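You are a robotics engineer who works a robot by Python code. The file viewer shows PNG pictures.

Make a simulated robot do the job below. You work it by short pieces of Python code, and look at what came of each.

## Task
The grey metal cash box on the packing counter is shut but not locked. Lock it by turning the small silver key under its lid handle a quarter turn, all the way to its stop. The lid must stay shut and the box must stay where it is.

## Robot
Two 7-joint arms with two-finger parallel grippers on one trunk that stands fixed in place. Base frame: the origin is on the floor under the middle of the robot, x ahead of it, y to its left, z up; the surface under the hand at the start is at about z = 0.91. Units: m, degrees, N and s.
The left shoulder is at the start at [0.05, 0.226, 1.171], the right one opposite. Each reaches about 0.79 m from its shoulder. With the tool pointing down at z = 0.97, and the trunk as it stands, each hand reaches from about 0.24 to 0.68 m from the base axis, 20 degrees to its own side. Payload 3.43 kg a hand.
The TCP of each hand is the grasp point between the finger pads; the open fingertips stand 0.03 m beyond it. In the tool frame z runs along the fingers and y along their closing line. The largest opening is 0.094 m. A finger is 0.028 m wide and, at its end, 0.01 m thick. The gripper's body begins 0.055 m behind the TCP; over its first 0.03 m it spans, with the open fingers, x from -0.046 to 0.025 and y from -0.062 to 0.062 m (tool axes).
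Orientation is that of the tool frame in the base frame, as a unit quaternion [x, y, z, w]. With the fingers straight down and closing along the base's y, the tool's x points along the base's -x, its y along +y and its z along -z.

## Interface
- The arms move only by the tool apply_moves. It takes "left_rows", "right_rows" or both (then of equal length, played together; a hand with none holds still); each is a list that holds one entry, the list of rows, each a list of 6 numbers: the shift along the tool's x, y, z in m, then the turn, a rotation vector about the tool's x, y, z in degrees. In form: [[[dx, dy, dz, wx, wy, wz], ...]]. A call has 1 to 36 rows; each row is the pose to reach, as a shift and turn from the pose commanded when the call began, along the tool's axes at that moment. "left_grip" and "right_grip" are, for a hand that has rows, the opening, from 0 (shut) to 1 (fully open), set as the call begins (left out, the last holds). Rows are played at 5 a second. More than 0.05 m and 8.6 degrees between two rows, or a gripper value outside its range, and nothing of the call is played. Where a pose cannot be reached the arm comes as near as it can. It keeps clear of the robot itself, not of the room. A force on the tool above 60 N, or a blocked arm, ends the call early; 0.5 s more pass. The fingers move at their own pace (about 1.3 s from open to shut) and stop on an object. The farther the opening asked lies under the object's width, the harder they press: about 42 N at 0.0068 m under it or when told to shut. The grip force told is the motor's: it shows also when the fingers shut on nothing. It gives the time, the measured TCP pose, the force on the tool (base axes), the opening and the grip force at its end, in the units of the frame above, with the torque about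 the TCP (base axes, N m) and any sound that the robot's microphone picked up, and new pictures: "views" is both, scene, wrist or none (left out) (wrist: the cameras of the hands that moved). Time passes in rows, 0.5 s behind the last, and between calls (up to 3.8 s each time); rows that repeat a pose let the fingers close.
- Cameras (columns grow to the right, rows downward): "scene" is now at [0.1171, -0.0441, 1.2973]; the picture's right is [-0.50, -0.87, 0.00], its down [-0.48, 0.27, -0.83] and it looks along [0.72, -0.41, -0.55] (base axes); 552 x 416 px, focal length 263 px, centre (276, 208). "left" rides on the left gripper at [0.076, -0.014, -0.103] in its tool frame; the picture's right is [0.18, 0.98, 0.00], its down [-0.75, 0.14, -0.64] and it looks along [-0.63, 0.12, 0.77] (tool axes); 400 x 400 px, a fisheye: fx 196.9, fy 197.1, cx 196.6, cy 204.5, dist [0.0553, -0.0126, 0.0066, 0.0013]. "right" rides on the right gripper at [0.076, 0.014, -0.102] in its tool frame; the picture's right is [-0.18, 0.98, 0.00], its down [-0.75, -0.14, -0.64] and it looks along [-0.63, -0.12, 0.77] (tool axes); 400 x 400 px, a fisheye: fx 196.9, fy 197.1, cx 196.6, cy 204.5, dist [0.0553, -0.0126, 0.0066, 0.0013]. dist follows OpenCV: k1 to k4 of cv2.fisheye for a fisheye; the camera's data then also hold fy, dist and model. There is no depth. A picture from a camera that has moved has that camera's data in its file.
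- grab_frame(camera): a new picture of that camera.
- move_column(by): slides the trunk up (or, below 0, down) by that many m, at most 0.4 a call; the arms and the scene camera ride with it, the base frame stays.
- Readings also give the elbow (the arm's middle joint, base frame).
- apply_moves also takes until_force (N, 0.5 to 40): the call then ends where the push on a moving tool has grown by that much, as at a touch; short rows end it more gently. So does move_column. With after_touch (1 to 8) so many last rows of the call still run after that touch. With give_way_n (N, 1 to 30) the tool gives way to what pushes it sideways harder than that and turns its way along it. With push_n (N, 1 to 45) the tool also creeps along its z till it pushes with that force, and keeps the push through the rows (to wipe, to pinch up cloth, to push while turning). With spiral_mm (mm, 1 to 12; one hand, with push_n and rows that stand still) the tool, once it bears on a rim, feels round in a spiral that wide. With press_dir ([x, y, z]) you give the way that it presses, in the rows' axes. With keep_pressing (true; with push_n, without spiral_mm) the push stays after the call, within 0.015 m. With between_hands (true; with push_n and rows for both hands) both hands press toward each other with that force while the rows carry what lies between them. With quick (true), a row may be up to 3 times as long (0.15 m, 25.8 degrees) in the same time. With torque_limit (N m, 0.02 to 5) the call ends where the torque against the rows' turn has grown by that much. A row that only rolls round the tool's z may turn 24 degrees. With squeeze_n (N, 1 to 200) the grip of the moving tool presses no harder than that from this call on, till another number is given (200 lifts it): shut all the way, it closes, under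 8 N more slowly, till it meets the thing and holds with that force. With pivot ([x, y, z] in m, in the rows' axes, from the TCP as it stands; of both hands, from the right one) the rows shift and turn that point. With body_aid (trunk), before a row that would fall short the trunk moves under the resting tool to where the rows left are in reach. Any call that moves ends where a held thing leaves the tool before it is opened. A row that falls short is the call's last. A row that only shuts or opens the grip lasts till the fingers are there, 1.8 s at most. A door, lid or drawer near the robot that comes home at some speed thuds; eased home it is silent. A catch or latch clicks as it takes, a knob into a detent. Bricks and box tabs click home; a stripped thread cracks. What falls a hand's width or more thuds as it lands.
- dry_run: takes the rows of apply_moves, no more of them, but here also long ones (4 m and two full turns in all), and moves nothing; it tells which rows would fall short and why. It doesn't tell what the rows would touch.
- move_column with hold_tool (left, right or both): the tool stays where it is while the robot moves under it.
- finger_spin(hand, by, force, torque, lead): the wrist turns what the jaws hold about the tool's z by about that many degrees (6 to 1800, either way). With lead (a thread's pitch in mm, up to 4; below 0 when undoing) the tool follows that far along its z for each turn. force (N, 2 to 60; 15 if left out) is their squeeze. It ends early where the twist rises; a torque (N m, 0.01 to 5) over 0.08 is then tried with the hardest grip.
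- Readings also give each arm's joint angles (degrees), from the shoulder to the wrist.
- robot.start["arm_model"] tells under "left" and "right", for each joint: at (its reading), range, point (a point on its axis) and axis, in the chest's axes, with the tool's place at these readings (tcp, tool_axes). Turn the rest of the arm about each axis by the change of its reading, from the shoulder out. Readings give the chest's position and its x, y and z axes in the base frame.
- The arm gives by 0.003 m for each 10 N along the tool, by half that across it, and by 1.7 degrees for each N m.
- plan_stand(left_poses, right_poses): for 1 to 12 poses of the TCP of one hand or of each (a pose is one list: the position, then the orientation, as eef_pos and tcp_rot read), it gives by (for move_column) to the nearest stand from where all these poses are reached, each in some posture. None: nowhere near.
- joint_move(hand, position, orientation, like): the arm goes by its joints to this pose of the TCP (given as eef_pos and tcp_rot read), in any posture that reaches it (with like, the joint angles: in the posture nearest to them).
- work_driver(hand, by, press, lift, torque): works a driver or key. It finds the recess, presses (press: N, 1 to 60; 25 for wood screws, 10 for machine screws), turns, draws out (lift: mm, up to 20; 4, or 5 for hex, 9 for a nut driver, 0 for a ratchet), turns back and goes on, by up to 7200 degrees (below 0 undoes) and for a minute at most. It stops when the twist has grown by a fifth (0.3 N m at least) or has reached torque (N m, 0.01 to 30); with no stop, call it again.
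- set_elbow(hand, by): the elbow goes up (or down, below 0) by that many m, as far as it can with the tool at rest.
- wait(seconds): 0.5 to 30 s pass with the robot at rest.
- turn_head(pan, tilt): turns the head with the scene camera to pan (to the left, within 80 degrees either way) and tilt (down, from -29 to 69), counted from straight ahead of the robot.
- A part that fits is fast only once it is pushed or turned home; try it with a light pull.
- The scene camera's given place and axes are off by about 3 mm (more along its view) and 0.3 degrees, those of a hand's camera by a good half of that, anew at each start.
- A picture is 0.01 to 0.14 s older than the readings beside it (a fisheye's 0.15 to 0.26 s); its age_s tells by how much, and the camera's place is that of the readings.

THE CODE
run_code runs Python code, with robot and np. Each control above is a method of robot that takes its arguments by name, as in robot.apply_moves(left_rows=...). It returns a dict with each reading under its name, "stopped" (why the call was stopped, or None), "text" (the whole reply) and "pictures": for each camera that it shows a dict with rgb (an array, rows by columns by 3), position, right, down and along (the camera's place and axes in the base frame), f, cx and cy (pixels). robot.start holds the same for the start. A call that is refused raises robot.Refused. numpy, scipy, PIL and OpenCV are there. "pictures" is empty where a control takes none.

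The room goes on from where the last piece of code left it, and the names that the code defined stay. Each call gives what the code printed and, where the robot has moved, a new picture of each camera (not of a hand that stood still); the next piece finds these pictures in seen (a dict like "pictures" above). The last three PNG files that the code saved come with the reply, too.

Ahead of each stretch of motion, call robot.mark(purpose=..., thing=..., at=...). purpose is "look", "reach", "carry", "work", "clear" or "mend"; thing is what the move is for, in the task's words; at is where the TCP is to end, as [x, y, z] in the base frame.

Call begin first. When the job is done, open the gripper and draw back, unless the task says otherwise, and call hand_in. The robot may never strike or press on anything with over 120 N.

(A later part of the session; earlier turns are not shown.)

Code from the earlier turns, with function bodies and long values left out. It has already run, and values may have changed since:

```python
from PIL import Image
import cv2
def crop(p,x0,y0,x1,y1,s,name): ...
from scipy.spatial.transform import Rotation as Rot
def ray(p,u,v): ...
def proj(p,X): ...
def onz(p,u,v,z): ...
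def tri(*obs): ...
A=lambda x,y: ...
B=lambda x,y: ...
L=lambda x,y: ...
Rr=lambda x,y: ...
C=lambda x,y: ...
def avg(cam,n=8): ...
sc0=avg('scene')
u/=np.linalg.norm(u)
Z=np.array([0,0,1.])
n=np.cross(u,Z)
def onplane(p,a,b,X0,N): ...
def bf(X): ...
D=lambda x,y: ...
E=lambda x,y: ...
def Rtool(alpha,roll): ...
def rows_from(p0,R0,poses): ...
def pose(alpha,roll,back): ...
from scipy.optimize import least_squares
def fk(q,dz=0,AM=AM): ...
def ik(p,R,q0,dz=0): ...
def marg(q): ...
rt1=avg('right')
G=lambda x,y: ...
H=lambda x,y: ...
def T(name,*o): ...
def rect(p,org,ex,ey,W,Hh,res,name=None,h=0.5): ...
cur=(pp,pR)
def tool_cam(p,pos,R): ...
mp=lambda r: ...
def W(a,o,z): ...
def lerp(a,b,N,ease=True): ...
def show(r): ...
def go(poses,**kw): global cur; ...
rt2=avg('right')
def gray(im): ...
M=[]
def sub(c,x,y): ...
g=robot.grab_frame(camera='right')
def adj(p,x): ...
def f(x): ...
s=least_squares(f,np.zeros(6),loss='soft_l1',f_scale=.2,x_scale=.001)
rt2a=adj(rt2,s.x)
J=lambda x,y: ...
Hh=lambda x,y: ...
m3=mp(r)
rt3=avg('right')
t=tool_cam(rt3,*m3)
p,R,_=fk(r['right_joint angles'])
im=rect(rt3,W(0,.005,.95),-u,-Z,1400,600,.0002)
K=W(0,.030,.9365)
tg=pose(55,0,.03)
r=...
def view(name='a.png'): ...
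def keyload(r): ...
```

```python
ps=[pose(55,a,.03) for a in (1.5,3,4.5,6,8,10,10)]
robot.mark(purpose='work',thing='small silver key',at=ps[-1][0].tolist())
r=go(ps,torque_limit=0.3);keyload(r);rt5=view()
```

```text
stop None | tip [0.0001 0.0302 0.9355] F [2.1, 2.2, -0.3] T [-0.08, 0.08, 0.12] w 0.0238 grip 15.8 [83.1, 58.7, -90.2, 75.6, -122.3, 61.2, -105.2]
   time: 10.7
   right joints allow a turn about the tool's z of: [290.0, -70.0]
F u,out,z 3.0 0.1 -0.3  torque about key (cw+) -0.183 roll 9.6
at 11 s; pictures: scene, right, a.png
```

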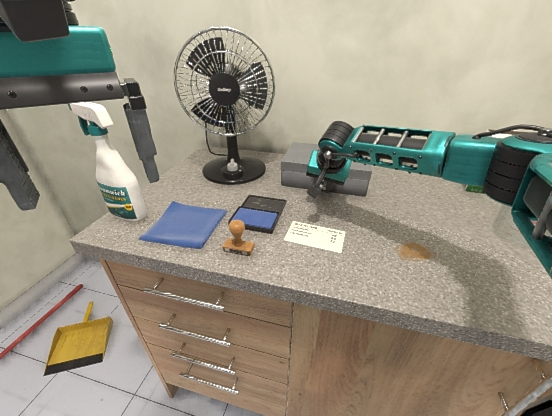

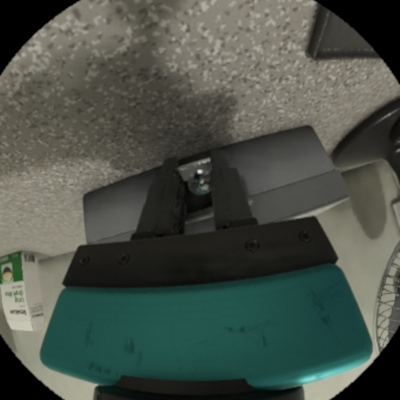

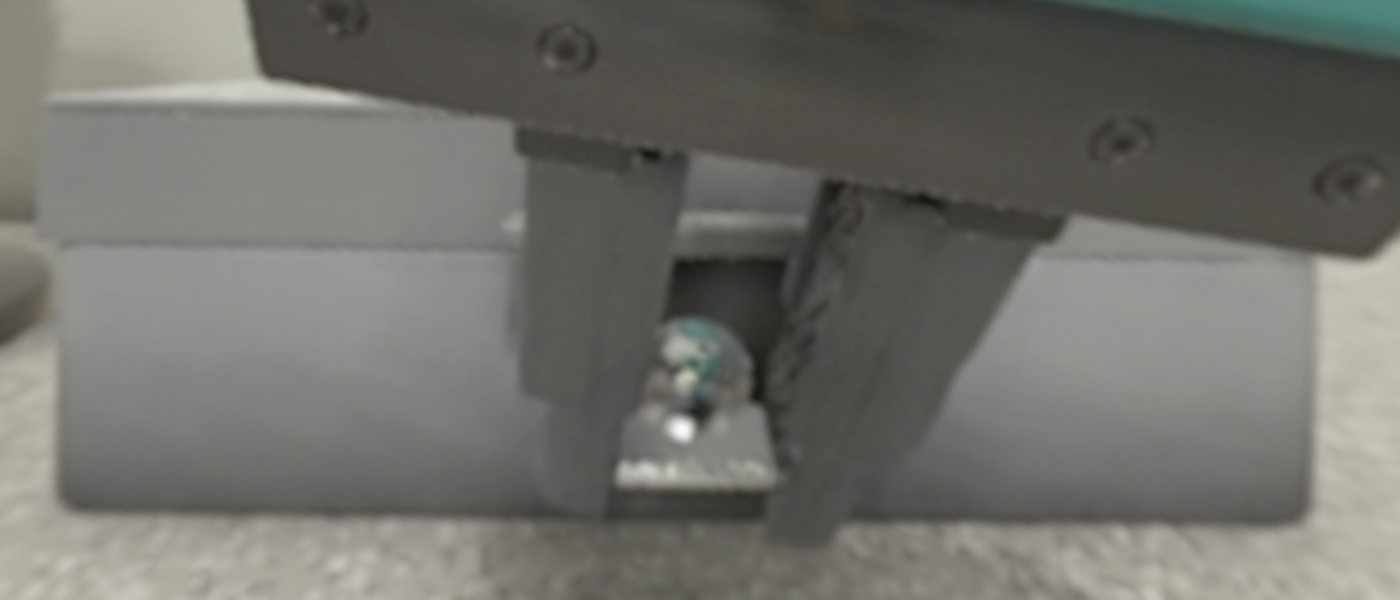

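```python
ps=[pose(55,a,.03) for a in (8,5,2,-1,-4,-6,-6)]
robot.mark(purpose='work',thing='small silver key',at=ps[-1][0].tolist())
r=go(ps,torque_limit=0.5);keyload(r);rt6=view()
```

```text
stop None | tip [0.001  0.031  0.9368] F [-1.1, -0.3, 0.0] T [-0.02, 0.02, 0.02] w 0.0237 grip 16.3 [85.9, 50.1, -93.9, 68.0, -124.7, 73.3, -111.1]
   time: 12.2
   right joints allow a turn about the tool's z of: [300.0, -60.0]
F u,out,z -1.0 0.6 0.0  torque about key (cw+) -0.004 roll -5.8
at 12 s; pictures: scene, right, a.png
```

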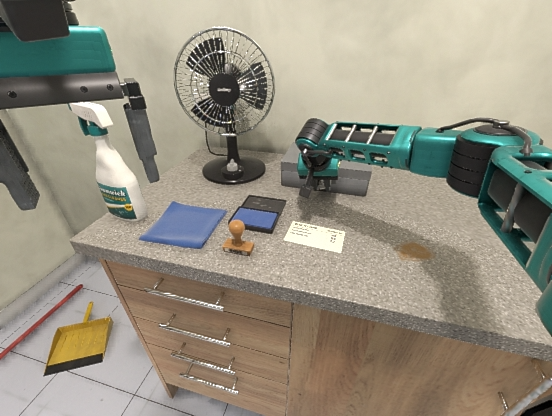

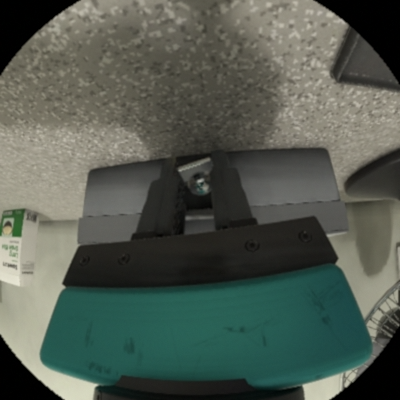

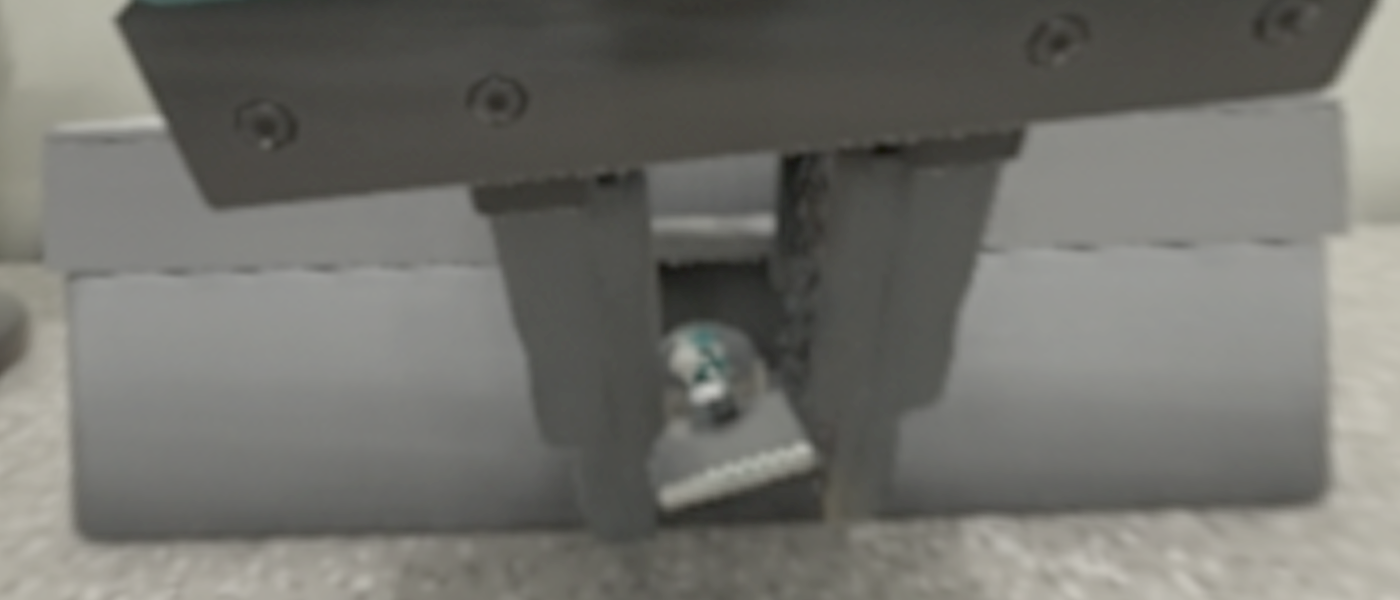

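```python
ps=[pose(55,a,.03) for a in (-8,-11,-15,-19,-23,-27,-31,-35,-38,-40)]
robot.mark(purpose='work',thing='small silver key',at=ps[-1][0].tolist())
r=go(ps,torque_limit=0.4);keyload(r);rt7=view()
```

```text
stop None | tip [0.0009 0.0297 0.9405] F [-1.4, -0.3, 6.4] T [0.21, -0.08, -0.01] w 0.0162 grip 16.7 [85.5, 27.0, -104.6, 39.8, -129.7, 88.9, -128.3]
   time: 14.9
   right joints allow a turn about the tool's z of: [310.0, -40.0]
F u,out,z -1.2 0.8 6.4  torque about key (cw+) 0.338 roll -39.7
at 15 s; pictures: scene, right, a.png
```

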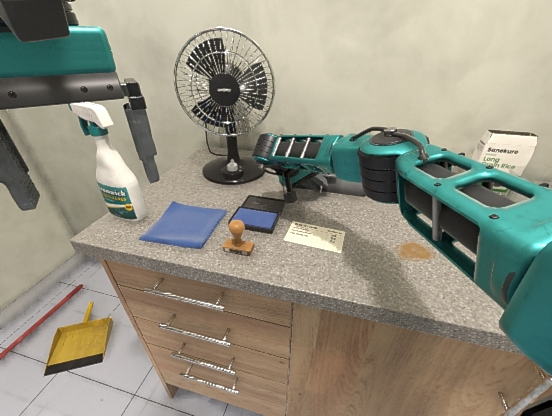

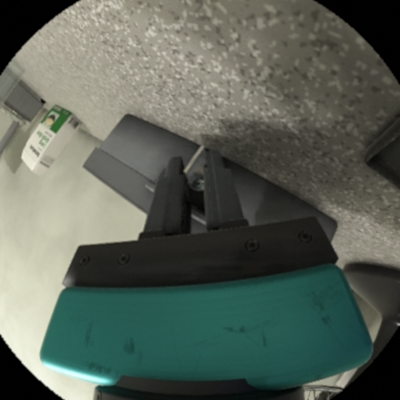

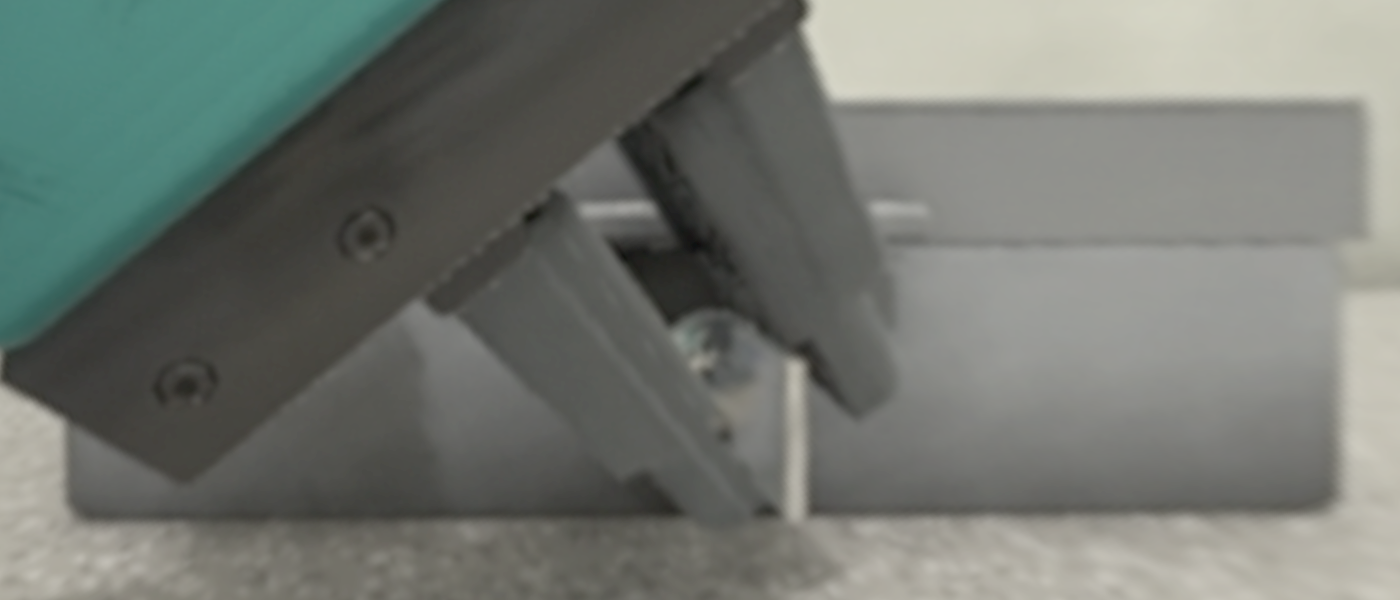

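```python
im=rect(rt7,W(0,.040,.9365),-u,-Z,800,800,.00007)
Image.fromarray((255*(im/255.)**.7).astype('u1')).save('b.png')
g_=im.astype(float).mean(2);xs=[]
for y in range(260,520,10):
    row=g_[y,320:520];w=np.clip(row-(row.max()+np.median(row))/2,0,None);xs.append((y,320+(w*np.arange(200)).sum()/w.sum()))
xs=np.array(xs);ang=90+np.degrees(np.arctan(np.polyfit(xs[:,0],xs[:,1],1)[0]));print('key angle ccw',ang)
if ang>87:
    robot.mark(purpose='clear',thing='small silver key',at=cur[0].tolist())
    r=go([cur]*2,right_grip=0.29);keyload(r);rt8=view()
```

```text
key angle ccw 91.36534684890172
stop None | tip [0.0014 0.0311 0.9409] F [0.1, 0.1, -0.7] T [-0.02, 0.0, 0.01] w 0.0275 grip 0.0 [85.9, 28.0, -104.4, 41.5, -129.6, 88.9, -127.3]
   time: 17.1
   right joints allow a turn about the tool's z of: [310.0, -40.0]
F u,out,z 0.1 0.0 -0.7  torque about key (cw+) -0.029 roll -38.7
at 17 s; pictures: scene, right, b.png, a.png
```

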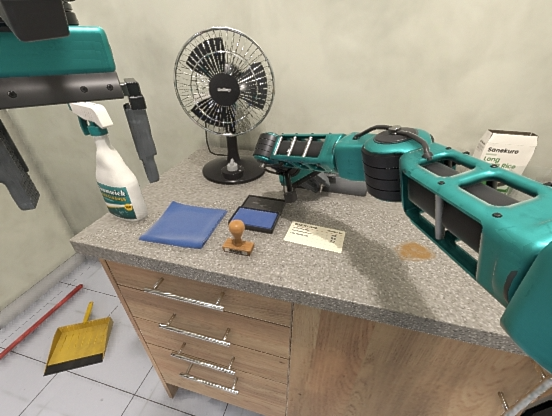

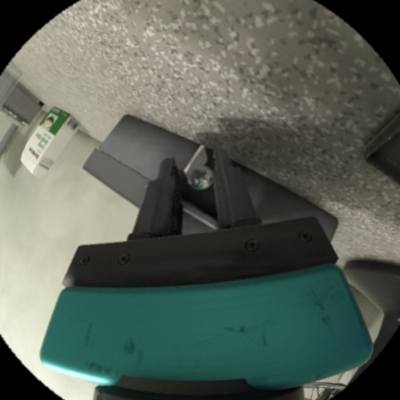

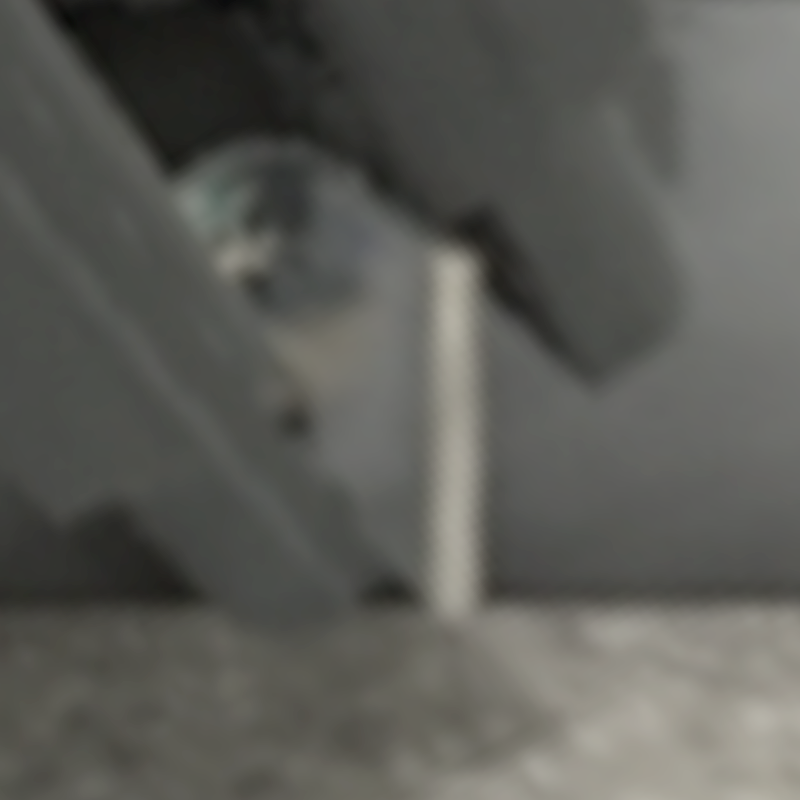

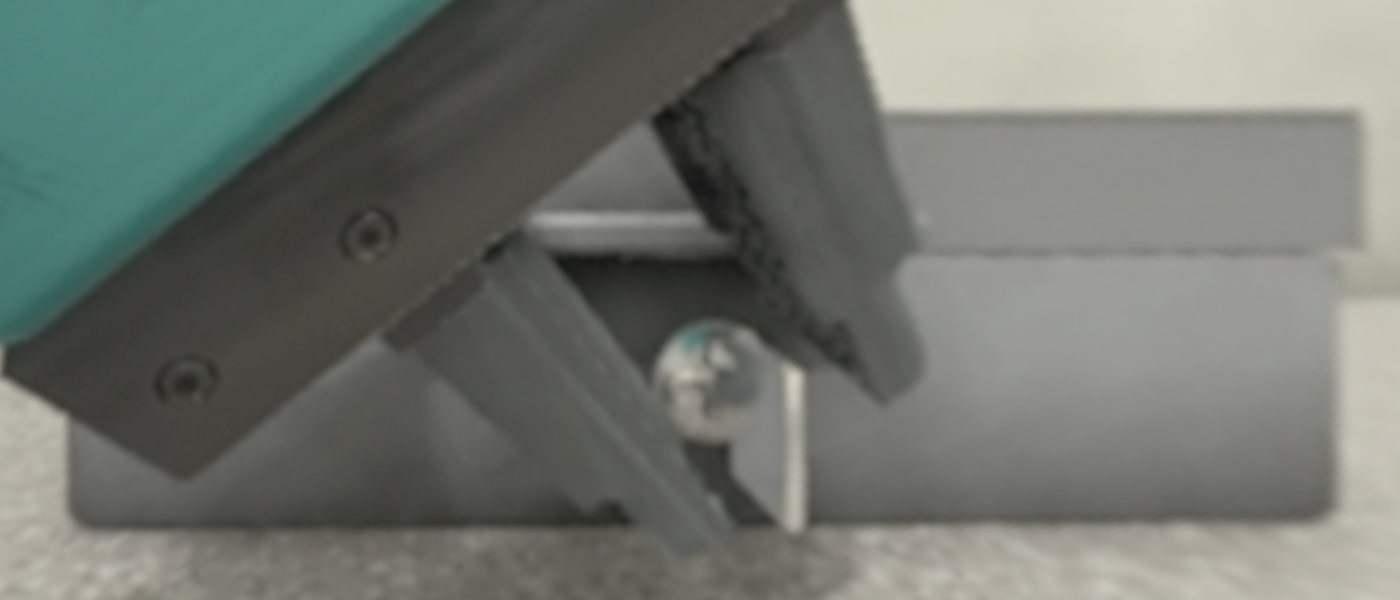

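```python
a=pose(55,-38,.075);b=pose(50,-10,.16)
robot.mark(purpose='clear',thing='small silver key',at=b[0].tolist())
r=go(lerp(cur,a,4))
if not r['stopped']:
    r=go(lerp(cur,b,8),right_grip=1.0)
rt9=view('a.png');sc9=avg('scene')
im=rect(rt9,W(0,.040,.9365),-u,-Z,800,800,.0001)
Image.fromarray((255*(im/255.)**.7).astype('u1')).save('b.png')
Image.fromarray(np.vstack([rect(p,W(0,.0,.94),-u,-Z,1100,480,.0003) for p in (sc0,sc9)])).save('c.png')
```

```text
stop None | tip [0.0227 0.0541 0.9663] F [-0.1, -0.3, 0.2] T [-0.02, 0.03, 0.0] w 0.0275 grip 0.1 [89.0, 28.0, -103.7, 47.6, -128.4, 94.6, -125.4]
   time: 18.4
   right joints allow a turn about the tool's z of: [310.0, -50.0]
stop None | tip [0.0167 0.1123 1.0345] F [0.1, -0.7, -0.5] T [-0.04, 0.01, 0.03] w 0.0943 grip 0.1 [96.7, 51.9, -94.0, 90.4, -126.7, 94.7, -101.8]
   time: 20.3
   right joints allow a turn about the tool's z of: [300.0, -70.0]
at 20 s; pictures: scene, right, a.png, b.png, c.png
```

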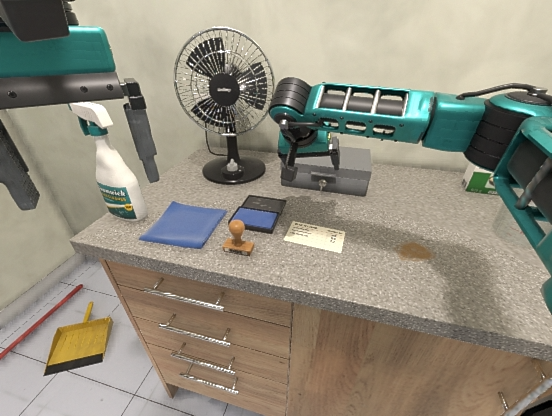

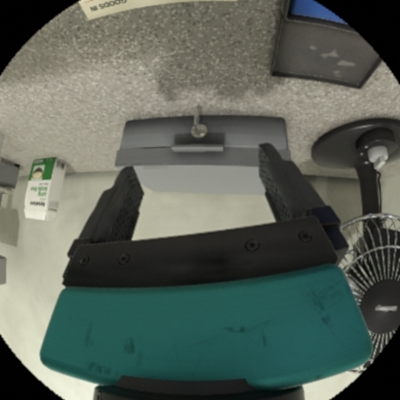

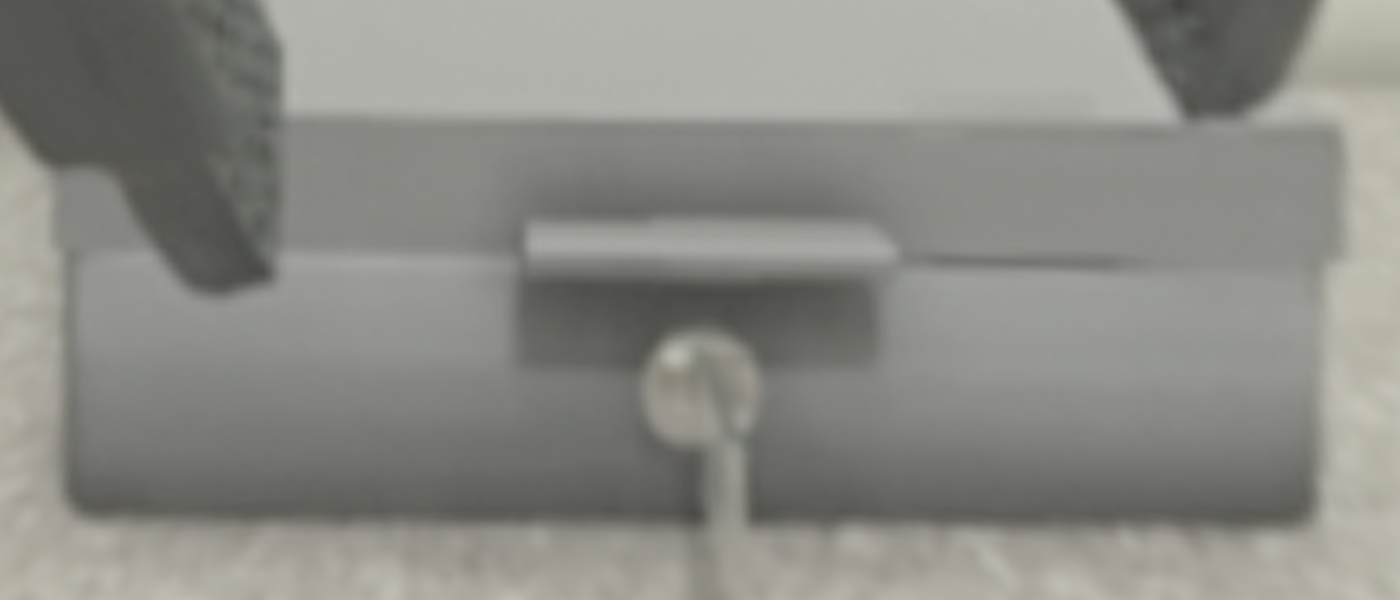

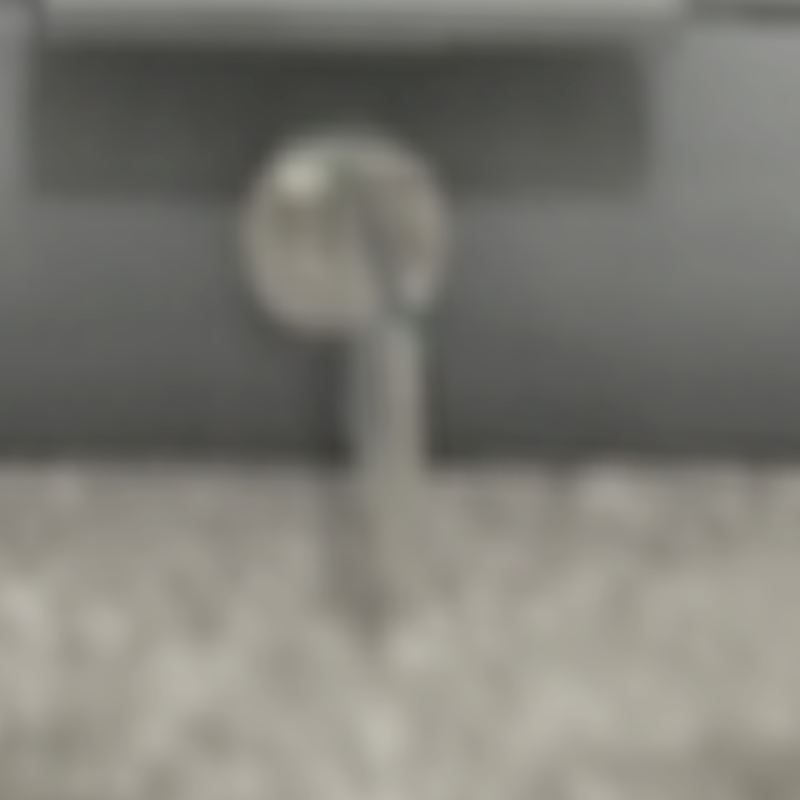

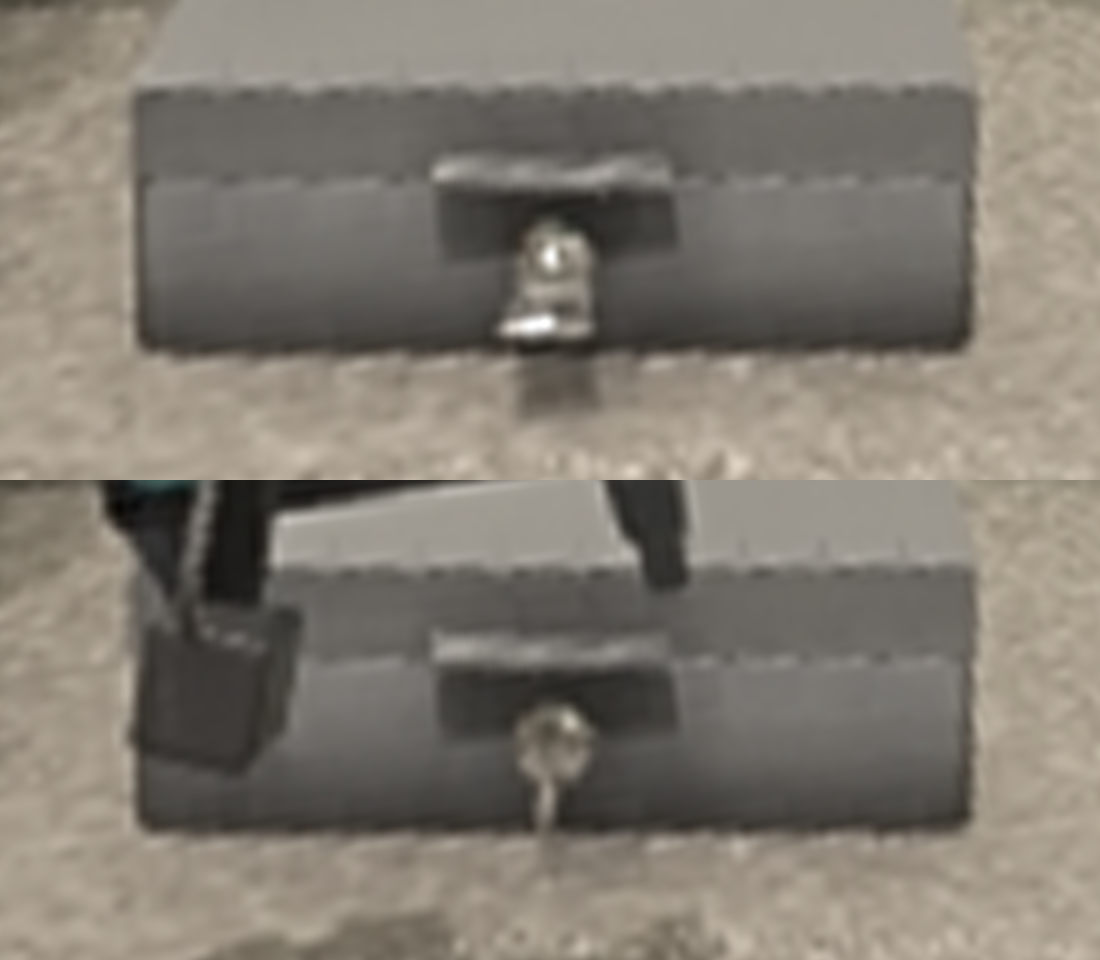

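Request:
hand_in()

```text
Handed in.
```

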